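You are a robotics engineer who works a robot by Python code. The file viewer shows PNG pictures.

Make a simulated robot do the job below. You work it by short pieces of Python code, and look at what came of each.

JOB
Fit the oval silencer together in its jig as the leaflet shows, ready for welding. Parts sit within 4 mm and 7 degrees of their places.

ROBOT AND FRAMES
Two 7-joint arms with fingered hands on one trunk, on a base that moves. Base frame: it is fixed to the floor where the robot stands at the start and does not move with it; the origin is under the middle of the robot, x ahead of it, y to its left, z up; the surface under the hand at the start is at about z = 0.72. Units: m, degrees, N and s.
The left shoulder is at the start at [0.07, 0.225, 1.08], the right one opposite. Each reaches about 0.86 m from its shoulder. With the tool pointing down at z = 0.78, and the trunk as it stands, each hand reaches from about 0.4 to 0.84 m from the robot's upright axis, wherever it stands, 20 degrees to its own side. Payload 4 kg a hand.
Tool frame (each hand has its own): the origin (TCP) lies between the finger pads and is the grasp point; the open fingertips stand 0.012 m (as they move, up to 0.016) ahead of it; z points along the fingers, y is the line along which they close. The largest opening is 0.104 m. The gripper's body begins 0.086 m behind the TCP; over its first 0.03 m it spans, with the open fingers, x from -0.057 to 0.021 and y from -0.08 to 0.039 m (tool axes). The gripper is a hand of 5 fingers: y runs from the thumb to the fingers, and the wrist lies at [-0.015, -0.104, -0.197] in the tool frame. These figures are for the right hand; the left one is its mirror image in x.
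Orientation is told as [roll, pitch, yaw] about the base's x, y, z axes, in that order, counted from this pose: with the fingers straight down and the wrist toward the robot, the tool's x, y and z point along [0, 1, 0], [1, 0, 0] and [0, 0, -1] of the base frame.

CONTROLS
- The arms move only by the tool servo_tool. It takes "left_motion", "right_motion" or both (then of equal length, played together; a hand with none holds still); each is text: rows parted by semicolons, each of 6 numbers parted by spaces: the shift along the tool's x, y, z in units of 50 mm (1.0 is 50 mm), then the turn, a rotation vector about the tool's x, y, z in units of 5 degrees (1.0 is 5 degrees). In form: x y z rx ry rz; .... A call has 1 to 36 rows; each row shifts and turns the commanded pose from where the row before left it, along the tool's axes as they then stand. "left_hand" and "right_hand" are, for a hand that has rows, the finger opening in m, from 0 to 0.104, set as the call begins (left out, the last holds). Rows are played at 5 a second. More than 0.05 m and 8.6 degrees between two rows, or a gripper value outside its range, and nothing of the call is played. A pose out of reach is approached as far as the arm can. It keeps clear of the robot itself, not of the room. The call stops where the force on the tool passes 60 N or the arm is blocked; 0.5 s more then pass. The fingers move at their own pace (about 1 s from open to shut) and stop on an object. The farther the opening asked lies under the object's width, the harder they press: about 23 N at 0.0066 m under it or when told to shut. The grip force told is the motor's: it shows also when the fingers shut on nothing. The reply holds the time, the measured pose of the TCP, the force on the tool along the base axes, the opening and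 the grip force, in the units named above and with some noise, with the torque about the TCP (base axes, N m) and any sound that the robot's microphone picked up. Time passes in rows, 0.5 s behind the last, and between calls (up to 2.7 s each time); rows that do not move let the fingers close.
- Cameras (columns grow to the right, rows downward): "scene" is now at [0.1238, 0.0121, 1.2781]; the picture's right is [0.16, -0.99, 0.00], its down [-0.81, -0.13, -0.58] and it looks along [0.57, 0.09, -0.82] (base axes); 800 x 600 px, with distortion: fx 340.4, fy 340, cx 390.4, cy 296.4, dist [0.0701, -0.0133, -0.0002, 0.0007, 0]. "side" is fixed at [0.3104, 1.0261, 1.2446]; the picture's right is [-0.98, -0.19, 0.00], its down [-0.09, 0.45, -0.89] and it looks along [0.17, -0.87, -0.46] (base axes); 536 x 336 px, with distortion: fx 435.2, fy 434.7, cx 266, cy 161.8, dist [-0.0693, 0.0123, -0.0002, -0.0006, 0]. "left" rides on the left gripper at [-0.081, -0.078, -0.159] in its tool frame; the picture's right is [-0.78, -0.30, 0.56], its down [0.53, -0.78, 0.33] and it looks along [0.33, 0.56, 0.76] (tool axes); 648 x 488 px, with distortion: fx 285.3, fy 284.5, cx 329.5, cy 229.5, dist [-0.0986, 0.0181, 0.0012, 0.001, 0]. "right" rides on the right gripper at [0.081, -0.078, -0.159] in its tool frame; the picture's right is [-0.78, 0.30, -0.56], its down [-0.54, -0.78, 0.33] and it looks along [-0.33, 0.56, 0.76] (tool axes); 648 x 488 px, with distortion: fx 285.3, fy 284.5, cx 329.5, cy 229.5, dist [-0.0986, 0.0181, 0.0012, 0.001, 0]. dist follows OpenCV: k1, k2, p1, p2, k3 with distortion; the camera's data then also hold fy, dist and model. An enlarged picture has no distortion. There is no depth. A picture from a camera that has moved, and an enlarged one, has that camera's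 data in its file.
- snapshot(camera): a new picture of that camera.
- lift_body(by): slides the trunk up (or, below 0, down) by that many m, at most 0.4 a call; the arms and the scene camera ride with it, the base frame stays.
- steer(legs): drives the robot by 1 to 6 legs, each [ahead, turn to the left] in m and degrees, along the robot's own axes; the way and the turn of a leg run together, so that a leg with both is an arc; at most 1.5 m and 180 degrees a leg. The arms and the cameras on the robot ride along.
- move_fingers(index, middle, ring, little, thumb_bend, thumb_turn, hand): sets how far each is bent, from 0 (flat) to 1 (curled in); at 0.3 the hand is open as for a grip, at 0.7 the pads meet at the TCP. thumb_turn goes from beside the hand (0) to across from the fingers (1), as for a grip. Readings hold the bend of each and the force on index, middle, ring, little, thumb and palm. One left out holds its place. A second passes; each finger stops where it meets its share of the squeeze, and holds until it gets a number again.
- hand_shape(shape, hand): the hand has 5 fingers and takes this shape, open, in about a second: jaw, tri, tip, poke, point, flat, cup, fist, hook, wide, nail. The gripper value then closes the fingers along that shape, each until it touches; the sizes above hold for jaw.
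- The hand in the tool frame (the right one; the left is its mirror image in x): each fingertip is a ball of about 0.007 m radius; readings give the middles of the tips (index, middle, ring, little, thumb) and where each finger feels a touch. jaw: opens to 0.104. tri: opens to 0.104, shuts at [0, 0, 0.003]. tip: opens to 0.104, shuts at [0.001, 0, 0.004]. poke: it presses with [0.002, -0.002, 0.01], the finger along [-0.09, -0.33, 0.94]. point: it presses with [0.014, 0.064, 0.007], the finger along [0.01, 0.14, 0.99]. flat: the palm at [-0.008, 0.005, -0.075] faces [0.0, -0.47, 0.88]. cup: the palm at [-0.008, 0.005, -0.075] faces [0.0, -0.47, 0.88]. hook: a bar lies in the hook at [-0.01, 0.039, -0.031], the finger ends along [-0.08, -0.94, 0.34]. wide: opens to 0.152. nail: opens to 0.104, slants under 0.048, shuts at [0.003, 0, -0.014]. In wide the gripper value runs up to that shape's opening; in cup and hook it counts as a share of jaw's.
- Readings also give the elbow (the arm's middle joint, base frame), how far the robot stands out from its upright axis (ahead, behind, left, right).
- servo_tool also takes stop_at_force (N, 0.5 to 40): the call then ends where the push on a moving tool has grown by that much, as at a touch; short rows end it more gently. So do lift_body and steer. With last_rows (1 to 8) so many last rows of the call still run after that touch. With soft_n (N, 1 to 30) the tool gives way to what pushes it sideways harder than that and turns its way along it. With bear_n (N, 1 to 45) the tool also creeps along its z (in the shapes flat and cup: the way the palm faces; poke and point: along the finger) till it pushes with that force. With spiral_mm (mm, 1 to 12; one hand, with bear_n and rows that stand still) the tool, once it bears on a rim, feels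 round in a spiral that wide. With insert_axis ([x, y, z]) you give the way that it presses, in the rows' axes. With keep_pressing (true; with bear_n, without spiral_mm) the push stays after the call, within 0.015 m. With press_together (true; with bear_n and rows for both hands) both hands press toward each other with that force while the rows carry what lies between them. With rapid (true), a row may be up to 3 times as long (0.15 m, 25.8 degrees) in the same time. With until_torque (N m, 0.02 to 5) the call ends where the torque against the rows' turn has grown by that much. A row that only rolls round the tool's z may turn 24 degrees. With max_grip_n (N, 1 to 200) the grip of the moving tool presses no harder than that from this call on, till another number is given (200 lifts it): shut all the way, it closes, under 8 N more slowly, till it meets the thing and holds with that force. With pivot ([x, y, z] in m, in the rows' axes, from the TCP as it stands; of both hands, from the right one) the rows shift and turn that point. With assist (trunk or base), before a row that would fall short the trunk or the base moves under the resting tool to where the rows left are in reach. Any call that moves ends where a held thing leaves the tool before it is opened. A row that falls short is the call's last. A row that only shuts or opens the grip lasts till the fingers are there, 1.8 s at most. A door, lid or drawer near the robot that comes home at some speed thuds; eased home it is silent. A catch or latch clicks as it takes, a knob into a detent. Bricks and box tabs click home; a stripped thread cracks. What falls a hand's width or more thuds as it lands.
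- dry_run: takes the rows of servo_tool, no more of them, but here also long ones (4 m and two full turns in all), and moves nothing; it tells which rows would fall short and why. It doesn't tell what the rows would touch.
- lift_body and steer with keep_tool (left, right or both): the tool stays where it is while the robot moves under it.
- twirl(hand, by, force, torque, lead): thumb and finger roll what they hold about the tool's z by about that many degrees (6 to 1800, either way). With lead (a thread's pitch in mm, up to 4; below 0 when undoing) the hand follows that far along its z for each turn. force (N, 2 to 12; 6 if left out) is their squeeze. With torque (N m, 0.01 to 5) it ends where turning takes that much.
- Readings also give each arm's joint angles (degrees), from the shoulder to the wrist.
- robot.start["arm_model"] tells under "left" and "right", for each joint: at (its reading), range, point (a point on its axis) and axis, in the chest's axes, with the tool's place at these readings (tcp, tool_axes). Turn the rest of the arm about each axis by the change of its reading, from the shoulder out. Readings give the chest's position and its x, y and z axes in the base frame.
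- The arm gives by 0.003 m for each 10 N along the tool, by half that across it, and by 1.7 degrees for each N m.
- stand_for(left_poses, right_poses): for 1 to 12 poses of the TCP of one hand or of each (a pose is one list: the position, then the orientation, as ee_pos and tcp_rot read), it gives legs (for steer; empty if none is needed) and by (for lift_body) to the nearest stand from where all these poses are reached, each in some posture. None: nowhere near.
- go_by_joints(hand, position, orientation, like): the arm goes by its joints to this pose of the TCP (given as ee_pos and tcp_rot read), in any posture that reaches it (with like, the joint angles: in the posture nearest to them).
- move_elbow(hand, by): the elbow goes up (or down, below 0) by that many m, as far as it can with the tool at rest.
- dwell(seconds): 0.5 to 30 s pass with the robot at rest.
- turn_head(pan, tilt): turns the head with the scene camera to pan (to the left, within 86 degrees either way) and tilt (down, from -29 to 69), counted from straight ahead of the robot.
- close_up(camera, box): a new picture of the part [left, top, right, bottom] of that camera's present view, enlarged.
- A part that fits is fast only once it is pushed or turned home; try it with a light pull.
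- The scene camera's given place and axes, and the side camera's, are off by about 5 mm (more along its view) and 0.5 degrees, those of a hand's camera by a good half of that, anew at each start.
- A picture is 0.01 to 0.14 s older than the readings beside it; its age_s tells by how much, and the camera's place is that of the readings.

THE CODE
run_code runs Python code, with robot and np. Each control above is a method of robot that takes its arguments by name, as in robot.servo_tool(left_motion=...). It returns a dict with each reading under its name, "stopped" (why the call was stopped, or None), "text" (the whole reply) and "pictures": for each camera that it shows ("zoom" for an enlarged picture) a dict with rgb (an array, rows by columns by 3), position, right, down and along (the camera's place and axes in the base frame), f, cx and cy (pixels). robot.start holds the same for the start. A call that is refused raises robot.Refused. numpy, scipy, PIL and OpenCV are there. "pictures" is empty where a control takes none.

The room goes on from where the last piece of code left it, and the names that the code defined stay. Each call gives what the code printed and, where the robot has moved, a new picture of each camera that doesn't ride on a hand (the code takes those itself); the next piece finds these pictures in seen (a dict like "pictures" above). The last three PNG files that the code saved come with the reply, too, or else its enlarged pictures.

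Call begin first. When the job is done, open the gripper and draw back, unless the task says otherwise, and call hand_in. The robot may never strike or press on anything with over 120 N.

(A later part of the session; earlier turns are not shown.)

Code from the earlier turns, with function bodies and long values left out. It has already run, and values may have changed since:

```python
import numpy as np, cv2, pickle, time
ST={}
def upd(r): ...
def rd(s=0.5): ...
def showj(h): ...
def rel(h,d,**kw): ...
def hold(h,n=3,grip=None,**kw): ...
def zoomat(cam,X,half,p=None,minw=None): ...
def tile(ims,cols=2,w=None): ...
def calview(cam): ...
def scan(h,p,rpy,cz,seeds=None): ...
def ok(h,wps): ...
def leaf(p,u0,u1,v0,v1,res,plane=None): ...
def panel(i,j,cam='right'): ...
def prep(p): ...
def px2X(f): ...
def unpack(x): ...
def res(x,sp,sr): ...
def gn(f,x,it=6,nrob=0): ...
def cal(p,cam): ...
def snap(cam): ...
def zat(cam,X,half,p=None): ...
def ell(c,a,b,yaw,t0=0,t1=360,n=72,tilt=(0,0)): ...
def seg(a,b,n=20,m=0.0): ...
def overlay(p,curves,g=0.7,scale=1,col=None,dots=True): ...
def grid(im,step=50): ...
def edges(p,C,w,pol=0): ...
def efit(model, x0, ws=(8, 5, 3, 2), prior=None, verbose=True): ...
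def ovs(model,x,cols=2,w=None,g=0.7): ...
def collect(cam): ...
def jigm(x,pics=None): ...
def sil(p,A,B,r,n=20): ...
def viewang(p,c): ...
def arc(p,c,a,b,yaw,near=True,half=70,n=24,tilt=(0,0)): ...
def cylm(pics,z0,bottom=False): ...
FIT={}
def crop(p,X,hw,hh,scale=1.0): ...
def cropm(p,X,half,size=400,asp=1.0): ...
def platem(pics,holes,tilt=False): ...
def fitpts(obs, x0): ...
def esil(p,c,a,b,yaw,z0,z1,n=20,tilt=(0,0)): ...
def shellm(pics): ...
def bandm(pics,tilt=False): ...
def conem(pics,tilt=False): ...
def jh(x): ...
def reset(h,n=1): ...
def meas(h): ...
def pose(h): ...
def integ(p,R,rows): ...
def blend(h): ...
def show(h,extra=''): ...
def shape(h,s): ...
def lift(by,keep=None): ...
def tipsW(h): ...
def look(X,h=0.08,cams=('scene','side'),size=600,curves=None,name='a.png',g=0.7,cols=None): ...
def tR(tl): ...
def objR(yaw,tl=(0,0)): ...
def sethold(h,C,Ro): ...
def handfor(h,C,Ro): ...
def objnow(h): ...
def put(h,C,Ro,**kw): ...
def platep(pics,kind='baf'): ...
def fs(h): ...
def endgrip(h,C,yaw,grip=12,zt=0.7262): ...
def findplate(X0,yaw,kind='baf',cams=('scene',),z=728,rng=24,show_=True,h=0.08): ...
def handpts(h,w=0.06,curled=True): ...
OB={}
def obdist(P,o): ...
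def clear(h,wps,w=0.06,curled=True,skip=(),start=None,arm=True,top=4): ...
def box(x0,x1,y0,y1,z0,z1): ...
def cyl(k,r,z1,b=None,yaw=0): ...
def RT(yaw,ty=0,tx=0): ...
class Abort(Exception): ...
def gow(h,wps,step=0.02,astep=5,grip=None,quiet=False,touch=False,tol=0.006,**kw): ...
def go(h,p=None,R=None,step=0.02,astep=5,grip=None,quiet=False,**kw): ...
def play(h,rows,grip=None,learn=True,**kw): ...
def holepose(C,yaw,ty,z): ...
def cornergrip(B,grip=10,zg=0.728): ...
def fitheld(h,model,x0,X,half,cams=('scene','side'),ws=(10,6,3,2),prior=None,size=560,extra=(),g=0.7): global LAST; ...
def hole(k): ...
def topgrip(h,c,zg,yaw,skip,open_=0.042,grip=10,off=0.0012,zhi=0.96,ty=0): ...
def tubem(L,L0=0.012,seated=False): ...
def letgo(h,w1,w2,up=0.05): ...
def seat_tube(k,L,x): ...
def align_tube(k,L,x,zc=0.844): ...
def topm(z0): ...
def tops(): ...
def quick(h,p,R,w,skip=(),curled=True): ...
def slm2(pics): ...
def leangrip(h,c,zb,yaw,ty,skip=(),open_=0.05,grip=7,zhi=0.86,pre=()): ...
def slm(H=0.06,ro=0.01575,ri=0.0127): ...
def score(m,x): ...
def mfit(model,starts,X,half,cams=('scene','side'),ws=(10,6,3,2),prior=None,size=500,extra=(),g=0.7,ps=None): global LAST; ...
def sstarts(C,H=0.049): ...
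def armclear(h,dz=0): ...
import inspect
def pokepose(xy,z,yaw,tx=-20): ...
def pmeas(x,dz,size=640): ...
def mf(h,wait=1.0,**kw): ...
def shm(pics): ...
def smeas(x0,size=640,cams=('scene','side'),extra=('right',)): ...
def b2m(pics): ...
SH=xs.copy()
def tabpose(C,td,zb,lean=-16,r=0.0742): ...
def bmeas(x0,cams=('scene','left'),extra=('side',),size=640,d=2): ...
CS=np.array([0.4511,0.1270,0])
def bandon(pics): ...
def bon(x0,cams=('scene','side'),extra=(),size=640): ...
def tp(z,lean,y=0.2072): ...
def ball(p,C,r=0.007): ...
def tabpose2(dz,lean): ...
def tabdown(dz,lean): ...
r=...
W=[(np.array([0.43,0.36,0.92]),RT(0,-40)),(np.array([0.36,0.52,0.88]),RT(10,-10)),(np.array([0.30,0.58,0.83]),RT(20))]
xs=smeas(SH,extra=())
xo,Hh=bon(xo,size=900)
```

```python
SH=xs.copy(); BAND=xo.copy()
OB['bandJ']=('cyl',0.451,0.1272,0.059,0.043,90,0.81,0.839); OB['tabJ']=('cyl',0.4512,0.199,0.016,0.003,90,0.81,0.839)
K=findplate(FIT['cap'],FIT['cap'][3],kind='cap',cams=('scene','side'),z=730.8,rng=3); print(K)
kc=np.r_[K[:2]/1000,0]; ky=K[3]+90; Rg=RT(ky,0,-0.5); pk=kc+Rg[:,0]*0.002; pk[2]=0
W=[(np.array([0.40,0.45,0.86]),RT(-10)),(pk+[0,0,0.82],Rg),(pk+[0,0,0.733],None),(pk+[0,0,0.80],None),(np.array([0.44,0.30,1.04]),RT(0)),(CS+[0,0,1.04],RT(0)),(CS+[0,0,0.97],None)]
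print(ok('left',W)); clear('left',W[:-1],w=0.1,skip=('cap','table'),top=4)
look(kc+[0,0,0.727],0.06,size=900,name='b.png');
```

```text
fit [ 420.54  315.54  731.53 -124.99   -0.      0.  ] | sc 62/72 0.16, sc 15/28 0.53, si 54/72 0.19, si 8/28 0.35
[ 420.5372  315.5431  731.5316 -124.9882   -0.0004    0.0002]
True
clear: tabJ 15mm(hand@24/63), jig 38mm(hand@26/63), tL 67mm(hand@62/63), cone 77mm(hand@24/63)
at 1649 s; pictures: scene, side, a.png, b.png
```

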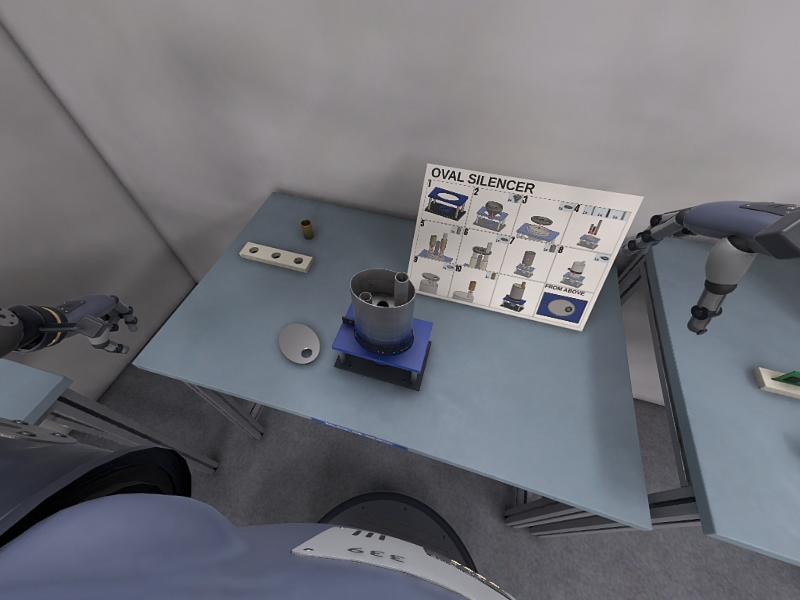

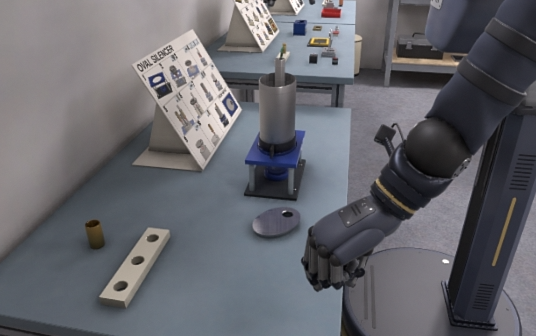

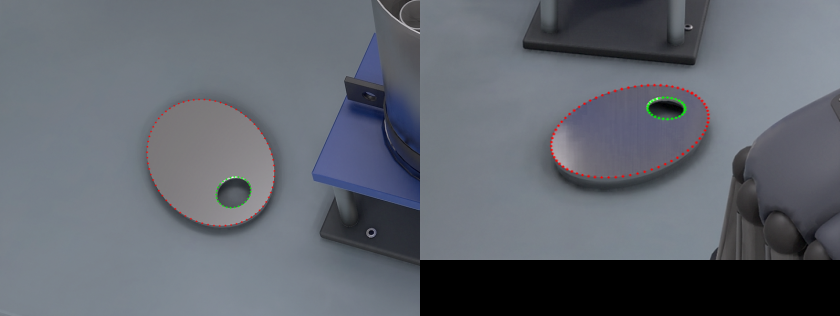

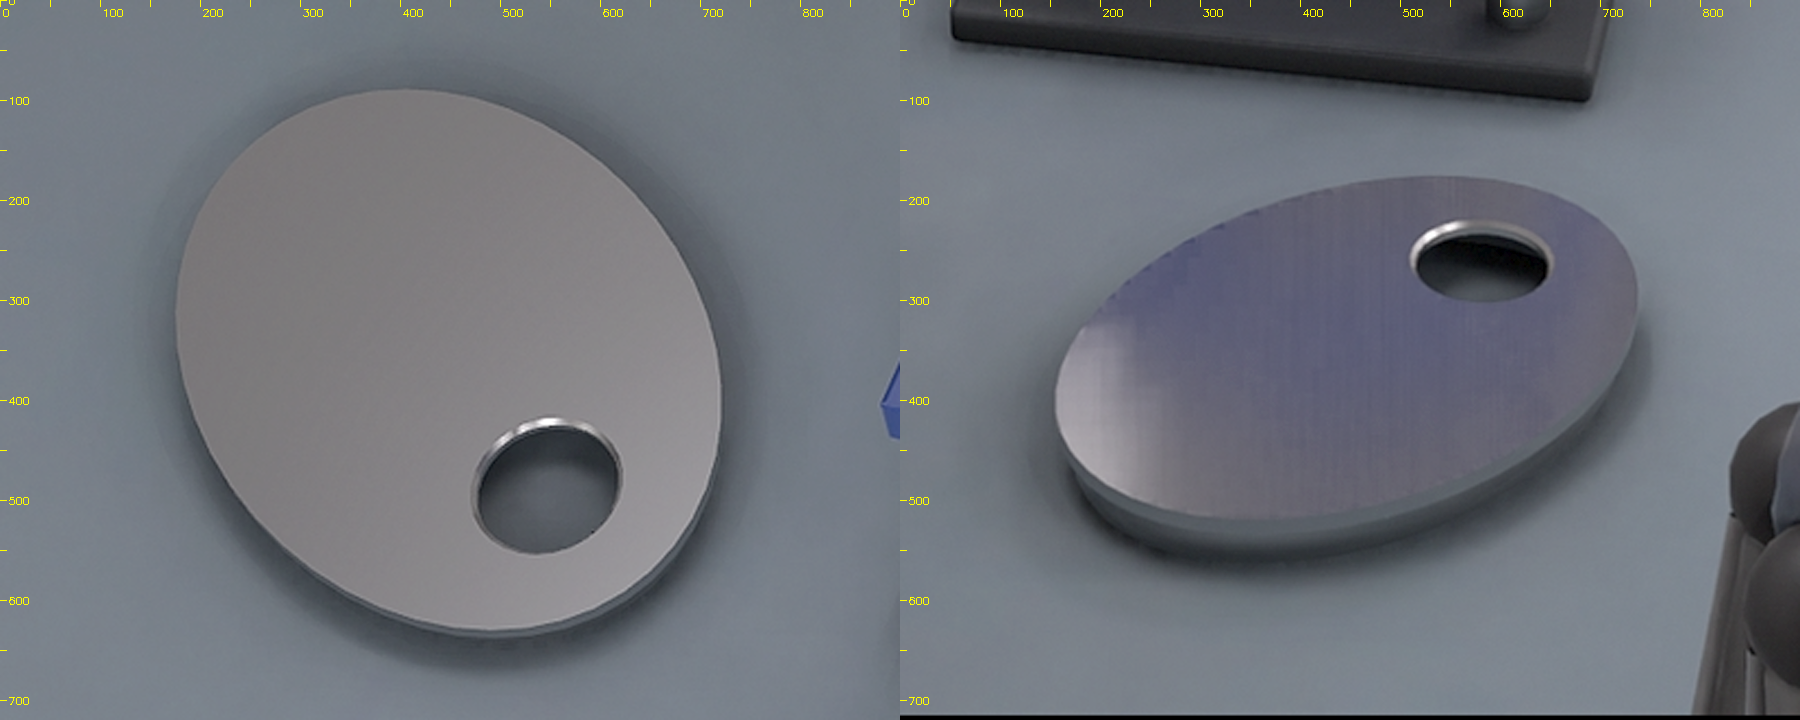

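```python
OB['tabJ']=('box',np.array([0.4512,0.199,0.8275]),np.eye(3),np.array([0.003,0.016,0.012]))
clear('left',W[:-1],w=0.1,skip=('cap','table'),top=4)
shape('left','tri'); hold('left',4,grip=0.098,max_grip_n=3)
gow('left',W[:2],step=0.015); showj('left'); go('left',pk+[0,0,0.77],Rg,step=0.008,stop_at_force=4); go('left',pk+[0,0,0.742],Rg,step=0.005,stop_at_force=3); showj('left'); armclear('left')
hold('left',4,grip=0.088); print(np.round(tipsW('left')[[0,1,4]]*1000,1))
r=go('left',pk+[0,0,0.728],Rg,step=0.001,stop_at_force=2,touch=True,learn=False); rd(); fs('left'); print(np.round(tipsW('left')[[0,1,4]]*1000,1))
ps=look(kc+[0,0,0.73],0.07,cams=('scene','side','left'))
```

```text
clear: jig 38mm(hand@26/63), tabJ 49mm(hand@24/63), tL 67mm(hand@62/63), cone 77mm(hand@24/63)
l [421.6, 319.4, 818.9] [0.3, -0.2, -35.0] F [0.0, 0.1, -0.1] T [-0.02, -0.01, 0.02] w 0.0956 g 0.1 e [-0.1  2.2 -1.1] 0.4deg
left q [-61.6, 119.5, 8.3, 115.5, -26.5, -10.9, 116.2] elbow [0.2235, 0.5089, 1.2814] chest [0.0003, 0.0005, 1.2152]
  >> ['left hand out of reach, approached as far as the arm can: row 6 (row 6: joint 1 at its end (1 is at the shoulder); short by 0.009 m and 1.0 degrees)']
  [resync left: [-0.1 -1.  23.5] mm [ 0.02 -0.14 -0.21] deg]
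l [421.6, 316.2, 793.5] [0.1, -0.6, -35.2] F [0.2, 0.2, 0.7] T [-0.01, -0.01, 0.01] w 0.0956 g 0.0 e [-0.1 -1.  23.5] 0.3deg
Traceback (most recent call last):
  File "code172", line 5, in <module>
    gow('left',W[:2],step=0.015); showj('left'); go('left',pk+[0,0,0.77],Rg,step=0.008,stop_at_force=4); go('left',pk+[0,0,0.742],Rg,step=0.005,stop_at_force=3); showj('left'); armclear('left')
                                                 ~~^^^^^^^^^^^^^^^^^^^^^^^^^^^^^^^^^^^^^^^^^^^^^^^^^^^^
  File "code57", line 10, in go
    def go(h,p=None,R=None,step=0.02,astep=5,grip=None,quiet=False,**kw): return gow(h,[(p,R)],step,astep,grip,quiet,**kw)
                                                                                 ~~~^^^^^^^^^^^^^^^^^^^^^^^^^^^^^^^^^^^^^^
  File "code57", line 8, in gow
    if bad: raise Abort('unexpected: '+str(r['stopped']))
            ^^^^^^^^^^^^^^^^^^^^^^^^^^^^^^^^^^^^^^^^^^^^^
Abort: unexpected: None
at 1659 s; pictures: scene, side
```

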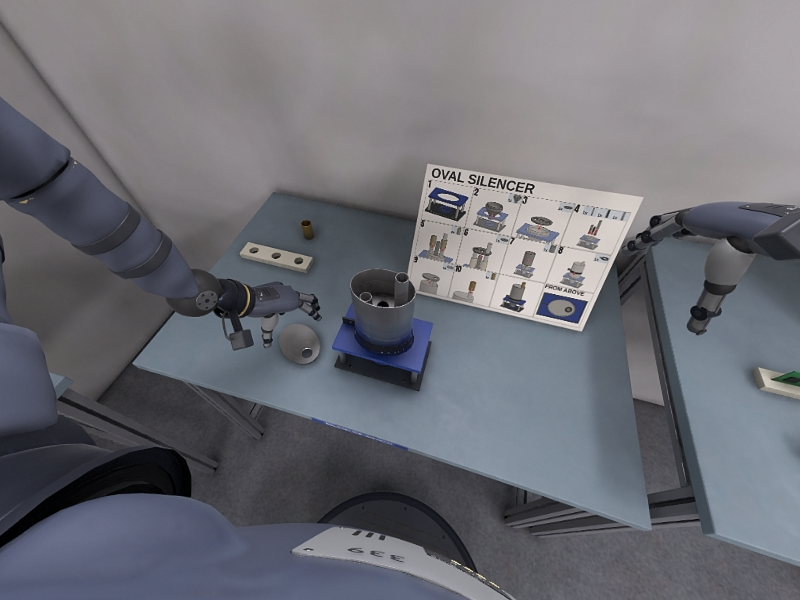

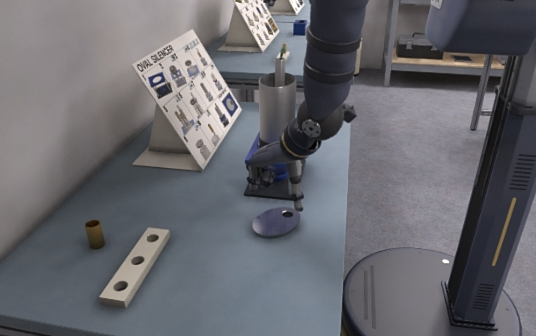

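```python
W0=[(pk+[0,0.03,0.86],Rg),(np.array([0.40,0.54,1.0]),RT(0))]
print(ok('left',W0)); gow('left',W0,step=0.015); showj('left')
r=robot.go_by_joints(hand='left',position=[0.42,0.52,1.0],orientation=[0,0,0],like=[60,85,-65,112,75,-55,25]); print(r['stopped'],r['left_joint angles'],r['left_ee_pos'],r['left_tcp_rot'])
rd(); reset('left'); showj('left'); print(pose('left')[0], meas('left')[0])
W=[(pk+[0,0,0.84],Rg),(pk+[0,0,0.733],None),(pk+[0,0,0.80],None),(np.array([0.44,0.30,1.04]),RT(0)),(CS+[0,0,1.04],RT(0)),(CS+[0,0,0.97],None)]
print(ok('left',W))
```

```text
True
l [399.3, 542.5, 999.1] [-0.4, 0.0, 0.0] F [-0.3, -0.3, -0.3] T [0.01, -0.04, 0.02] w 0.0956 g 0.1 e [-0.7  2.5 -0.9] 0.4deg
left q [8.9, 125.5, -46.2, 109.2, -36.0, 15.2, 149.5] elbow [0.055, 0.5005, 1.3856] chest [-0.0005, 0.0001, 1.206]
None [54.7, 106.9, -64.9, 111.2, 90.6, -41.2, 8.5] [0.4208, 0.5195, 0.9995] [0.0, -0.1, -0.2]
left q [54.6, 106.9, -64.9, 111.1, 90.6, -41.2, 8.6] elbow [0.011, 0.5438, 1.2539] chest [-0.0005, 0.0002, 1.2057]
[0.4209 0.5198 0.9997] [0.4209 0.5198 0.9997]
True
at 1668 s; pictures: scene, side
```

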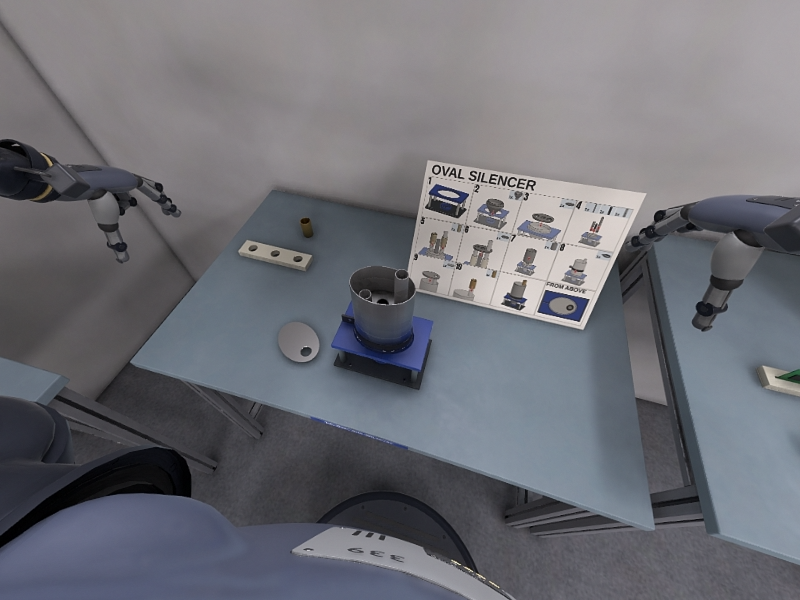

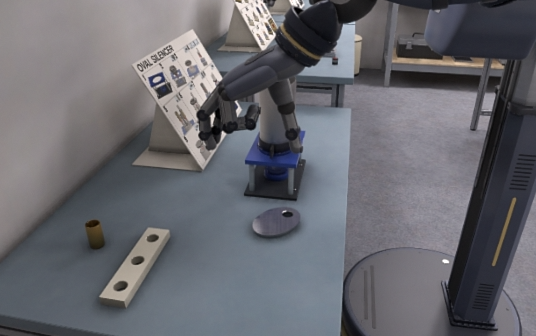

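```python
gow('left',[(np.array([0.42,0.36,0.88]),RT(-25)),(pk+[0,0,0.82],Rg)],step=0.015); showj('left')
go('left',pk+[0,0,0.77],Rg,step=0.008,stop_at_force=4); go('left',pk+[0,0,0.742],Rg,step=0.005,stop_at_force=3); showj('left'); armclear('left')
hold('left',4,grip=0.088); print(np.round(tipsW('left')[[0,1,4]]*1000,1))
r=go('left',pk+[0,0,0.728],Rg,step=0.001,stop_at_force=2,touch=True,learn=False); rd(); fs('left'); print(np.round(tipsW('left')[[0,1,4]]*1000,1))
ps=look(kc+[0,0,0.73],0.07,cams=('scene','side','left'))
```

```text
l [421.0, 319.5, 818.5] [-0.1, -0.3, -35.0] F [0.7, -0.5, 0.2] T [0.02, -0.02, 0.02] w 0.0956 g 0.1 e [-0.7  2.3 -1.5] 0.2deg
left q [41.6, 81.9, -75.2, 116.6, 62.7, -26.7, 7.8] elbow [0.1186, 0.5477, 1.1615] chest [-0.0004, 0.0, 1.2057]
l [421.4, 317.5, 770.4] [-0.1, -0.3, -35.0] F [0.2, -0.5, 1.0] T [0.0, 0.04, -0.02] w 0.0956 g 0.0 e [-0.3  0.3  0.4] 0.2deg
l [421.5, 317.1, 743.1] [-0.1, -0.3, -35.0] F [0.0, 0.0, -0.6] T [0.02, 0.0, -0.01] w 0.0956 g 0.1 e [-0.2 -0.1  1.1] 0.2deg
left q [36.6, 73.8, -79.3, 106.1, 52.9, -18.9, 11.9] elbow [0.1371, 0.5338, 1.1202] chest [0.0006, 0.0001, 1.2075]
arm [('jig', 167), ('cap', 170)]
[[458.2 280.4 738.8]
 [469.4 295.5 738.6]
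 [379.9 346.5 739. ]]
STOPPED stopped in row 16 (left hand): the force on the tool changed by as much as was asked; the 
l [422.3, 316.9, 731.2] [0.0, -0.4, -35.0] F [-0.8, -0.6, 0.4] T [-0.01, 0.02, 0.01] w 0.0875 g 0.0 e [ 0.6 -0.3  3.2] 0.1deg
   z731.3 F [-0.19, 0.22, 0.52] w 0.0875 ff [0.0, 0.5, 0.0] tips [[-9.2, 51.0, 3.9], [9.6, 51.5, 4.1], [-0.7, -52.0, 3.3]] touch [None, [12.9, 53.6, 12.4], None]
[[458.2 280.4 727.7]
 [469.4 295.5 727.5]
 [378.7 346.4 727.5]]
at 1683 s; pictures: scene, side, a.png
```

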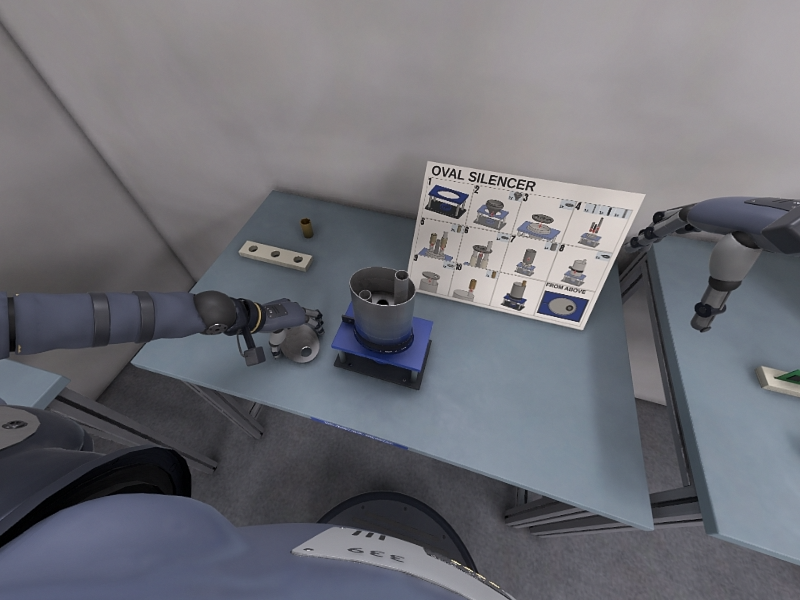

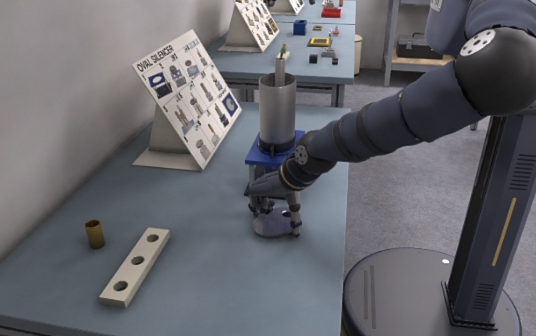

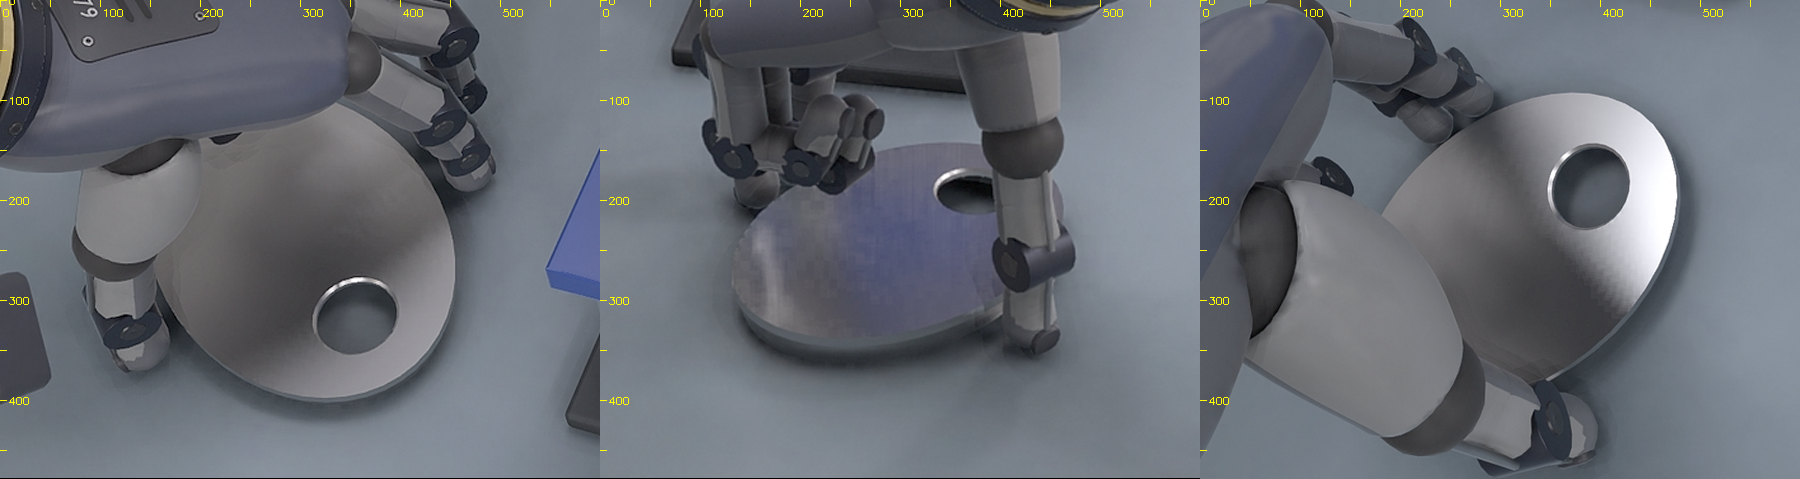

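```python
rel('left',[0,0,0.0003],step=0.001,learn=False,quiet=True)
hold('left',4,grip=0.083,max_grip_n=9); hold('left',10,grip=0.06,max_grip_n=9); rd(); fs('left')
rel('left',[0,0,0.005],step=0.001,learn=False); rd(1.0); fs('left'); rd(3); fs('left')
def kmeas(x0,cams=('scene','side'),extra=('left',),size=640):
    x0=np.array(x0,float)
    x=mfit(lambda ps:platep(ps,'cap'),[x0+[a,b,0,0,0,0] for a,b in ((0,0),(-1.5,-1.5),(1.5,1.5))],x0[:3]/1000,0.075,cams=cams,extra=extra,size=size)
    u=np.array([np.cos(np.radians(x[3])),np.sin(np.radians(x[3]))]); print(np.round(x,2),'hole',np.round(x[:2]+32*u,2)); return x
xk=kmeas(K+[0,0,5,0,0,0])
```

```text
z732.2 F [-0.13, 0.74, 0.41] w 0.0783 ff [3.8, 3.5, 7.5] tips [[-9.0, 44.9, 4.4], [9.1, 45.0, 4.5], [1.0, -45.6, 4.1]] touch [[-7.6, 39.8, 4.2], [8.3, 39.9, 4.0], [-0.9, -39.1, 3.9]]
l [420.6, 316.8, 736.8] [0.0, -0.3, -35.1] F [0.1, 0.4, -1.8] T [0.0, -0.03, 0.02] w 0.0788 g 9.4 e [-1.1 -0.4  0.3] 0.2deg
   z736.7 F [0.15, -0.42, -2.02] w 0.0788 ff [4.0, 3.5, 7.5] tips [[-9.0, 44.9, 4.4], [9.1, 45.0, 4.5], [1.0, -45.6, 4.1]] touch [[-8.1, 40.2, 4.5], [7.7, 40.4, 3.9], [-1.2, -39.1, 3.4]]
   z736.6 F [0.0, 0.0, -1.8] w 0.0788 ff [4.0, 3.5, 7.4] tips [[-9.0, 44.9, 4.4], [9.1, 45.0, 4.5], [1.0, -45.6, 4.1]] touch [[-8.2, 40.8, 4.1], [8.1, 39.4, 3.9], [-2.0, -39.2, 4.2]]
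fit [ 421.05  314.93  735.43 -123.29   -0.26   -0.61] | sc 33/72 0.12, sc 18/28 0.46, si 30/72 0.31, si 11/28 0.88
[ 421.05  314.93  735.43 -123.29   -0.26   -0.61] hole [403.48 288.18]
at 1694 s; pictures: scene, side, a.png
```

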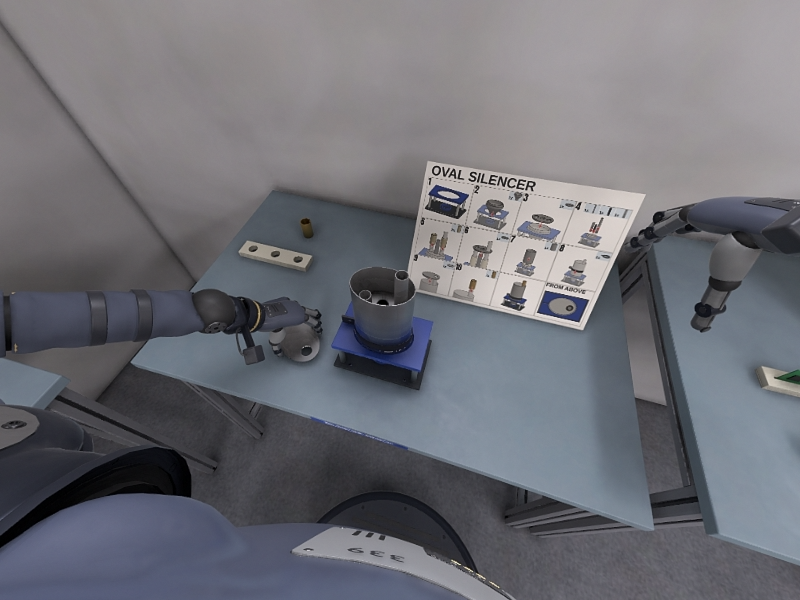

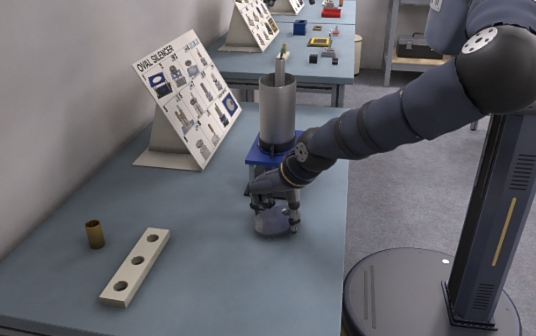

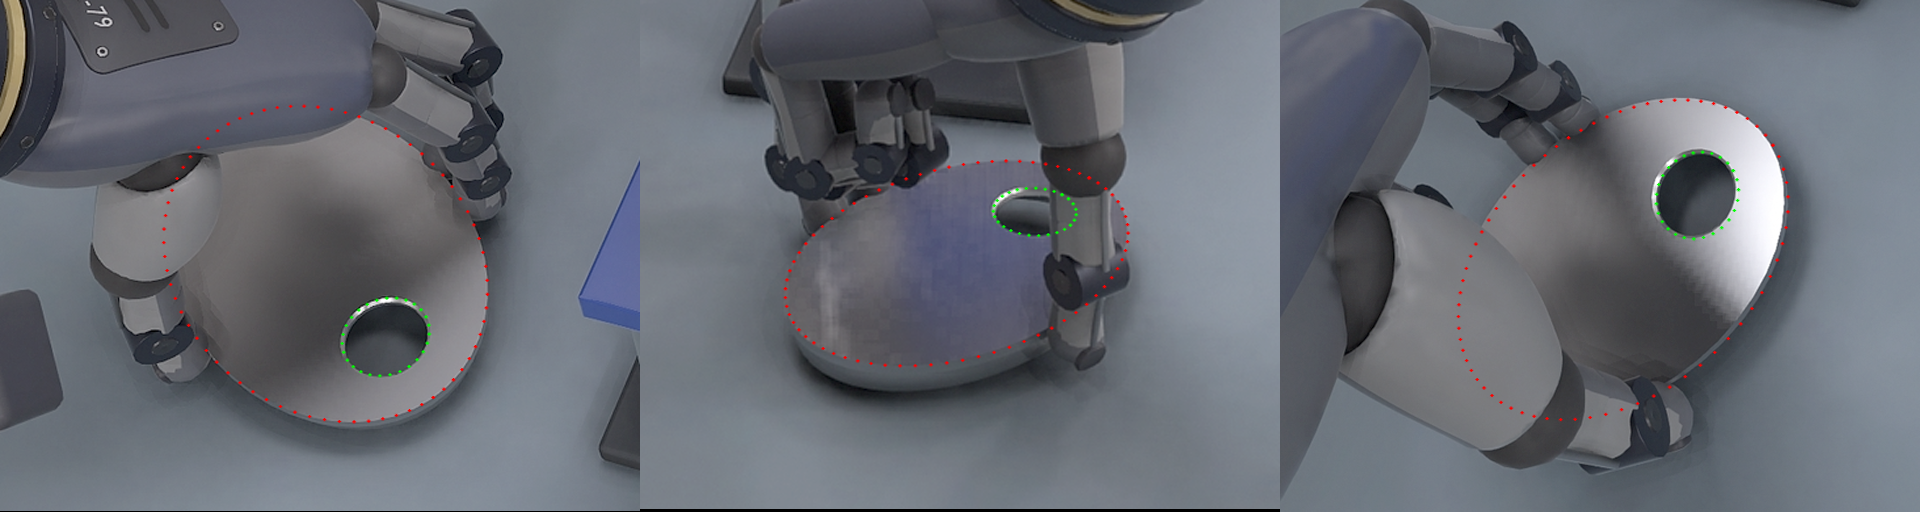

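```python
sethold('left',xk[:3]/1000,objR(xk[3],xk[4:6]))
put('left',np.array([0.43,0.36,0.737]),objR(-105),step=0.008,astep=3); put('left',np.array([0.45,0.34,0.737]),objR(-90.2),step=0.008,astep=3); rd(6); fs('left'); showj('left')
C,Ro=objnow('left'); xk=kmeas(np.r_[C*1000,-90.2,0,0]); print(C*1000)
```

```text
in hand [-2.2  0.8  1.1]
l [428.4, 361.4, 739.8] [-0.2, 0.2, -16.7] F [0.1, 1.0, -1.3] T [0.03, -0.01, 0.0] w 0.0765 g 8.6 e [-1.5 -0.9  1.7] 0.1deg
l [449.5, 341.2, 736.4] [0.1, 0.1, -1.7] F [1.2, 0.1, -1.3] T [-0.02, 0.04, 0.02] w 0.0777 g 8.5 e [ 0.2 -1.  -1.7] 0.3deg
   z736.4 F [-0.1, 0.07, -1.85] w 0.0762 ff [4.0, 3.3, 7.2] tips [[-8.5, 45.1, 3.6], [9.1, 45.0, 4.5], [-0.1, -44.8, 2.6]] touch [[-8.3, 40.6, 4.5], [7.9, 39.3, 3.7], [-0.9, -38.3, 3.3]]
left q [19.6, 68.0, -58.4, 107.7, 19.6, -39.8, 61.8] elbow [0.1274, 0.5242, 1.0831] chest [0.0007, 0.0003, 1.2075]
fit [449.69 340.34 736.37 -91.21  -0.9    0.98] | sc 40/72 0.12, sc 14/28 0.62, si 41/72 0.15, si 19/28 0.32
[449.69 340.34 736.37 -91.21  -0.9    0.98] hole [449.01 308.35]
[450.0398 339.796  736.6633]
at 1704 s; pictures: scene, side, a.png
```

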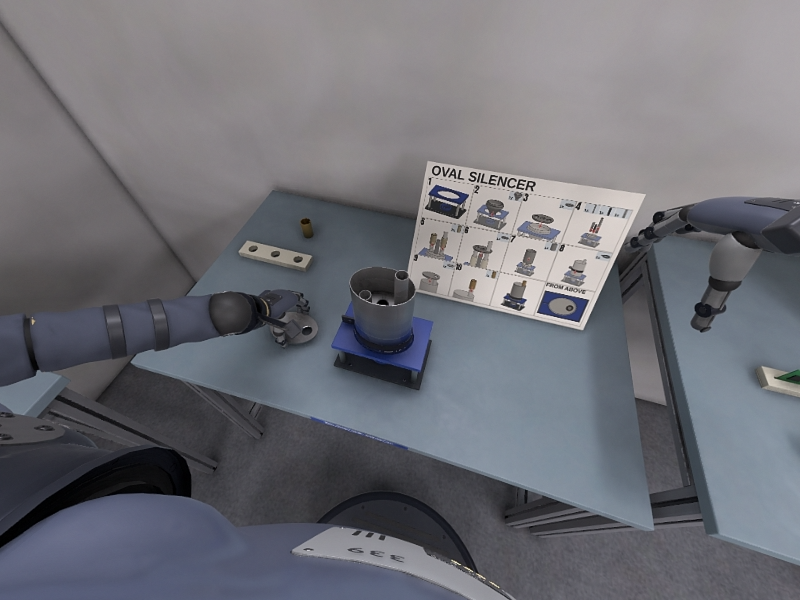

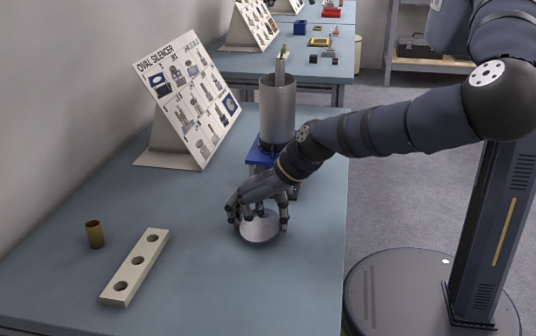

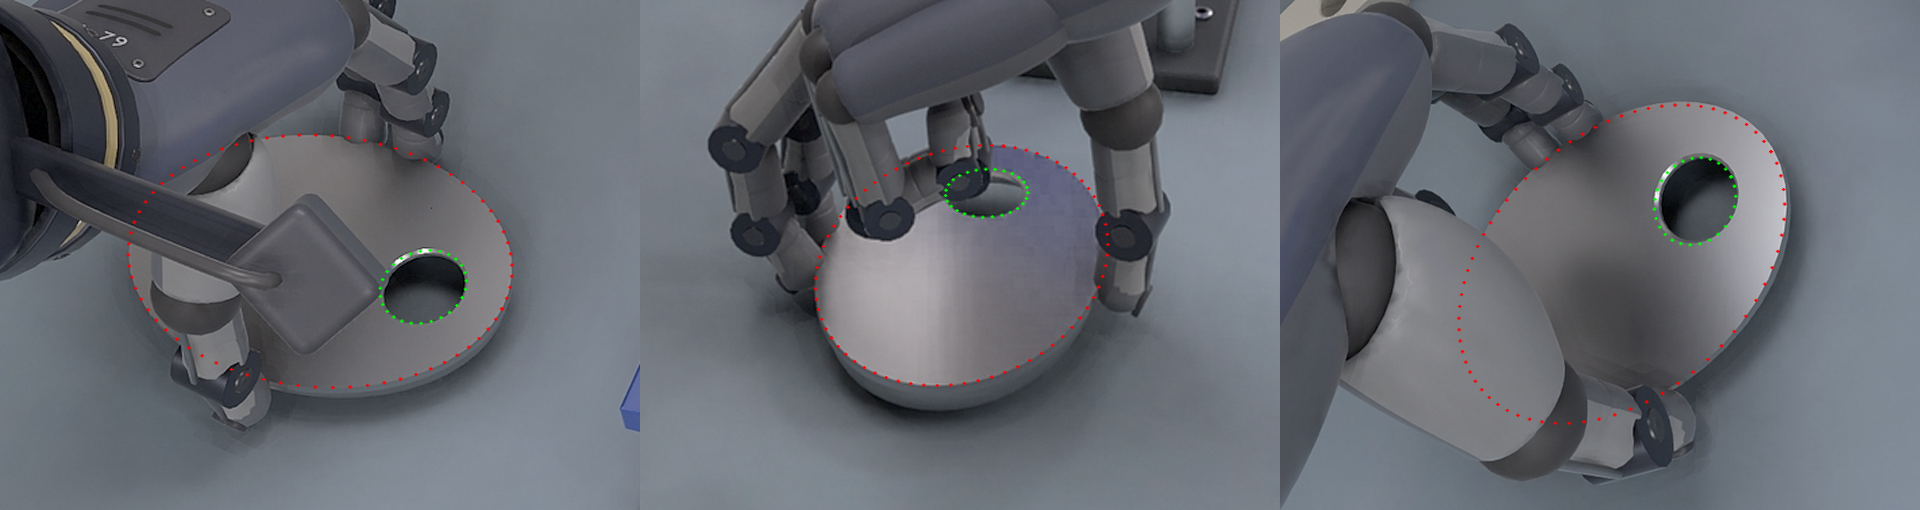

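```python
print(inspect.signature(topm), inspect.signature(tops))
try:
    T=tops(); tL_=T['L'][:3]
except Exception as e: print('tops',e)
xs=smeas(SH,extra=()); print(tL_, xs[:2]+32*np.array([np.cos(np.radians(xs[3])),np.sin(np.radians(xs[3]))]))
sethold('left',xk[:3]/1000,objR(xk[3],xk[4:6]))
ykf=xs[3]; uk=np.array([np.cos(np.radians(ykf)),np.sin(np.radians(ykf))]); ck=(tL_[:2]-32*uk)/1000; print(ck)
W=[handfor('left',np.array([0.45,0.33,0.86]),objR(ykf)),handfor('left',np.array([0.45,0.29,1.03]),objR(ykf)),handfor('left',np.r_[ck,1.03],objR(ykf)),handfor('left',np.r_[ck,0.9695],objR(ykf))]
assert ok('left',W)
gow('left',W[:1],step=0.01); fs('left'); gow('left',W[1:2],step=0.012); fs('left'); showj('left'); assert ST['left_grip_width']>0.07
gow('left',W[2:3],step=0.01); fs('left'); showj('left')
put('left',np.r_[ck,1.021],objR(ykf),step=0.003,stop_at_force=3); rd(); fs('left')
C,Ro=objnow('left'); xk=kmeas(np.r_[C*1000,ykf,0,0]); print(C*1000)
```

```text
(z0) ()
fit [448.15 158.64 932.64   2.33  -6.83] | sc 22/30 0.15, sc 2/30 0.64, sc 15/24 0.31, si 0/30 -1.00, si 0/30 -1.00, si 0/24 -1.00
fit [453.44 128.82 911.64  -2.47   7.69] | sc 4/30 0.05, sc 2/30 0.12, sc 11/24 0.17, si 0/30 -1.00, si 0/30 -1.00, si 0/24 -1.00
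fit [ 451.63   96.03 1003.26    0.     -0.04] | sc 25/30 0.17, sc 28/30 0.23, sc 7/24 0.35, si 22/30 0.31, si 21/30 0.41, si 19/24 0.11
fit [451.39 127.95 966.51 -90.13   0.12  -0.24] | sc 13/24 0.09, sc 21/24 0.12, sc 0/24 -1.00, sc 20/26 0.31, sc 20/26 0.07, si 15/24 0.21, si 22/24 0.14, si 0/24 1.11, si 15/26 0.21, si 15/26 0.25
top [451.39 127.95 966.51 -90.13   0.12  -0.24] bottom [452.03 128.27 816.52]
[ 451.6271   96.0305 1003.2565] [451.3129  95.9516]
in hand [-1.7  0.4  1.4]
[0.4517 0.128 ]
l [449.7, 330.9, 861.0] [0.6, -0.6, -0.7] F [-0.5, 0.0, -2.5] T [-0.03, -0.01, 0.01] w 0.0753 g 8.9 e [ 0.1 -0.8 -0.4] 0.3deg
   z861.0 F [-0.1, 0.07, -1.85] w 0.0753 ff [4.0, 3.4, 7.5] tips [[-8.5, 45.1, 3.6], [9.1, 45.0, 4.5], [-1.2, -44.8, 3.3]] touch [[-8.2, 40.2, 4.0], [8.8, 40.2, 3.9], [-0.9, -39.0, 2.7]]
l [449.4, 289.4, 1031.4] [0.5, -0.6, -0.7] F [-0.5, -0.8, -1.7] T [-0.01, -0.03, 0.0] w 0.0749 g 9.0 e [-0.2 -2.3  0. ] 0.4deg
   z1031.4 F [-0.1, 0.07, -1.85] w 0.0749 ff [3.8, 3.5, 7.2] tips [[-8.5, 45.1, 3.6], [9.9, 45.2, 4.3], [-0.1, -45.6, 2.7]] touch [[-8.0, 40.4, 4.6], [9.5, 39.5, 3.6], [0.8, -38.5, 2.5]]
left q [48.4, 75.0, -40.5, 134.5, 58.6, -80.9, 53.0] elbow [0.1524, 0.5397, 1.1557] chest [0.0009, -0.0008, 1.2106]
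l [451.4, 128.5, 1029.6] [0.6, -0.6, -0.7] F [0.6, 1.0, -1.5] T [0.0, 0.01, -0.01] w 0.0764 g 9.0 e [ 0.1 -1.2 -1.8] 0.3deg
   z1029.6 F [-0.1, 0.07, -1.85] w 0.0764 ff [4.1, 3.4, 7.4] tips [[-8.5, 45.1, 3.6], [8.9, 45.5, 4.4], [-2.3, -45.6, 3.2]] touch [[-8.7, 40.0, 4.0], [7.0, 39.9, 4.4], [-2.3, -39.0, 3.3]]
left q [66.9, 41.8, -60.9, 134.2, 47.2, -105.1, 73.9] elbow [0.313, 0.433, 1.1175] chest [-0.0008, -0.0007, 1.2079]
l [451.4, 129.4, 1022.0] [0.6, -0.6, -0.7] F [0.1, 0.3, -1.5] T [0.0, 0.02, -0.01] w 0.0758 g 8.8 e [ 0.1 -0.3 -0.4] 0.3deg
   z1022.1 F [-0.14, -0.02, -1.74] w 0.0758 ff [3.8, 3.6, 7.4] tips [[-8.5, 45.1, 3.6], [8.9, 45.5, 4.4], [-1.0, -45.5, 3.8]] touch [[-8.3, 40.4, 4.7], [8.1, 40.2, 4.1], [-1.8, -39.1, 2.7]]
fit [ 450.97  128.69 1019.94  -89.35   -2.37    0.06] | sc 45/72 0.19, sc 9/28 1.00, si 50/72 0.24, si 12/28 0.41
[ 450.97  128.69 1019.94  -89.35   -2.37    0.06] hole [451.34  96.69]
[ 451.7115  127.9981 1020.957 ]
at 1717 s; pictures: scene, side, a.png
```

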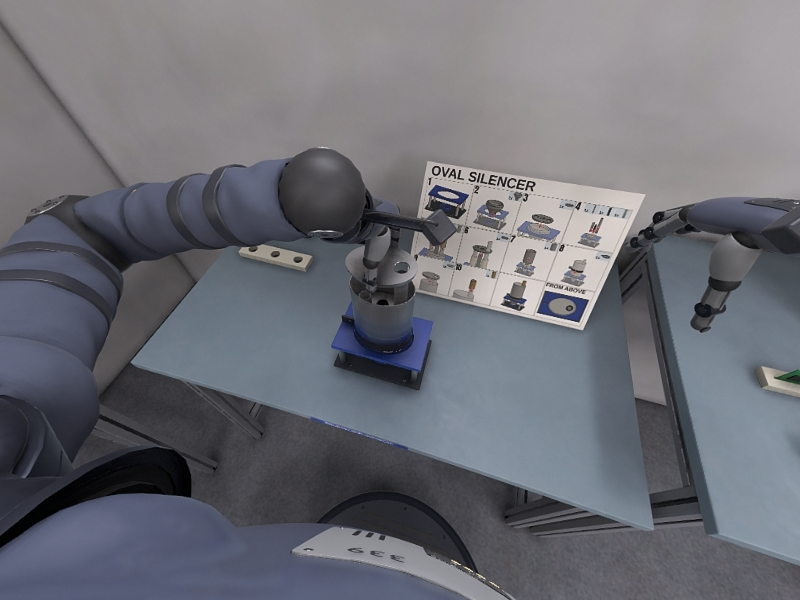

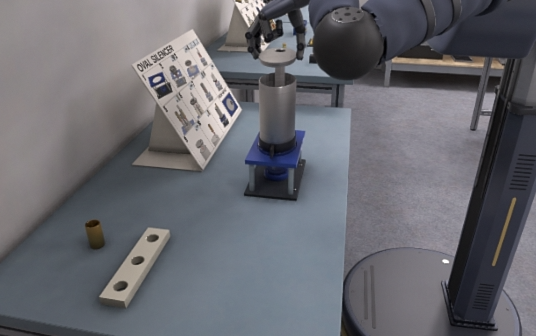

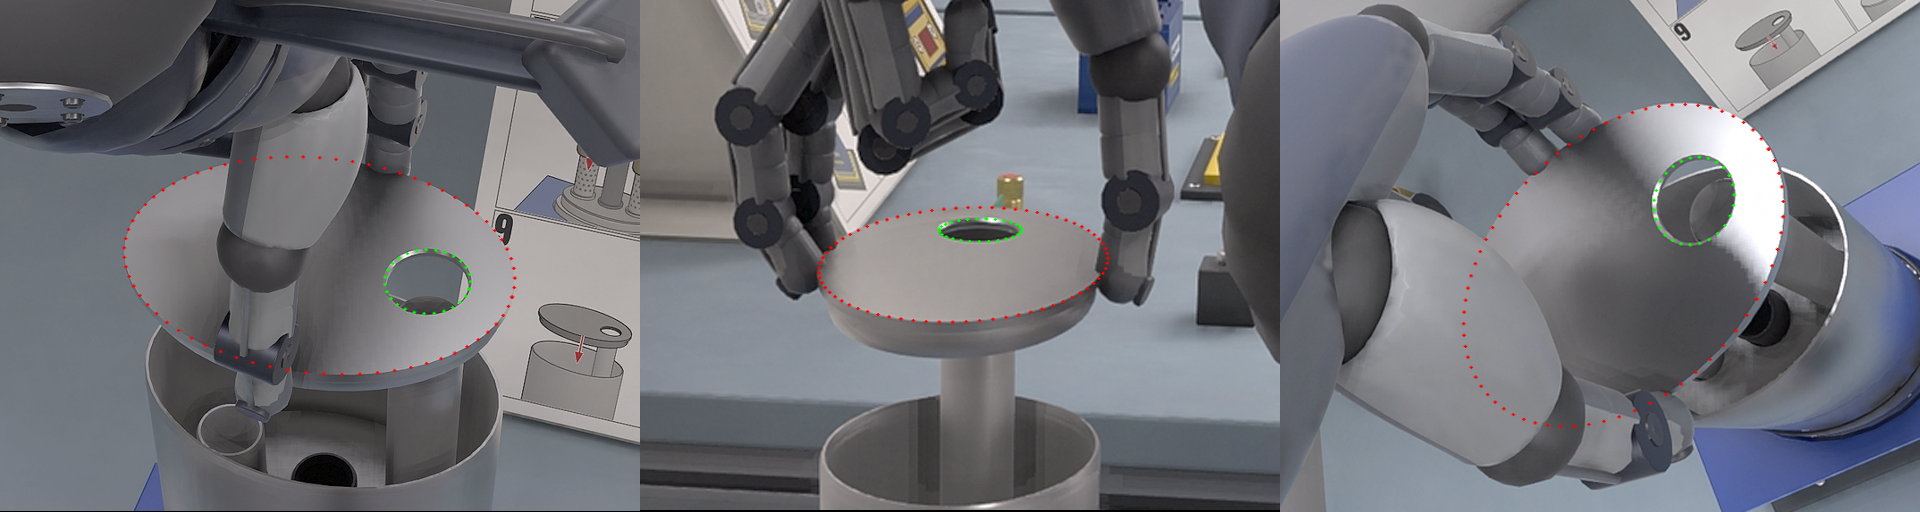

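```python
sethold('left',xk[:3]/1000,objR(xk[3],xk[4:6]))
put('left',np.r_[ck,1.011],objR(ykf,(0.3,0)),step=0.003,astep=1,stop_at_force=2.5,learn=False)
C,Ro=objnow('left'); xk=kmeas(np.r_[C*1000,ykf,0,0])
hk=xk[:2]+32*np.array([np.cos(np.radians(xk[3])),np.sin(np.radians(xk[3]))]); d=np.r_[(tL_[:2]-hk)/1000,0]; print(d*1000)
assert np.abs(d).max()<0.003
if np.abs(d).max()>0.0003:
    rel('left',d,step=0.001,learn=False); xk=kmeas(xk+np.r_[d*1000,0,0,0])
z0=ST['left_ee_pos'][2]
r=rel('left',[0,0,-0.016],step=0.001,learn=False,stop_at_force=2,touch=True); rd(); fs('left')
xk=kmeas(xk+[0,0,(ST['left_ee_pos'][2]-z0)*1000,0,0,0])
```

```text
in hand [-1.  -0.4  2.4]
l [453.4, 128.4, 1011.8] [3.4, -0.7, -1.6] F [0.4, -0.3, -1.8] T [0.02, -0.01, 0.01] w 0.0758 g 9.5 e [ 1.3 -0.5 -1.7] 0.1deg
fit [ 452.57  128.42 1010.83  -90.21    0.4    -0.04] | sc 41/72 0.21, sc 10/28 0.95, si 46/72 0.17, si 13/28 0.37
[ 452.57  128.42 1010.83  -90.21    0.4    -0.04] hole [452.45  96.42]
[-0.8255 -0.3939  0.    ]
l [450.1, 127.7, 1013.0] [3.4, -0.7, -1.6] F [0.5, 0.2, -2.7] T [0.02, 0.0, 0.0] w 0.0758 g 8.9 e [-1.1 -0.8 -0.5] 0.1deg
fit [ 451.76  127.98 1010.87  -90.24    0.4    -0.08] | sc 40/72 0.24, sc 14/28 0.95, si 40/72 0.23, si 11/28 0.37
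[ 451.76  127.98 1010.87  -90.24    0.4    -0.08] hole [451.63  95.98]
l [450.8, 128.8, 997.1] [3.4, -0.7, -1.6] F [0.0, 0.5, -1.5] T [-0.04, 0.0, 0.01] w 0.0747 g 9.1 e [-0.4  0.3 -0.4] 0.1deg
   z997.0 F [0.14, -0.11, -2.4] w 0.0757 ff [4.0, 3.5, 7.6] tips [[-8.5, 45.1, 3.6], [8.9, 45.5, 4.4], [-1.3, -45.3, 2.1]] touch [[-8.1, 39.1, 4.0], [8.0, 40.0, 3.8], [-0.3, -39.4, 3.2]]
fit [451.24 128.02 994.95 -91.11   0.3   -0.13] | sc 40/72 0.15, sc 11/28 0.53, si 43/72 0.32, si 13/28 0.57
[451.24 128.02 994.95 -91.11   0.3   -0.13] hole [450.62  96.03]
at 1723 s; pictures: scene, side, a.png
```

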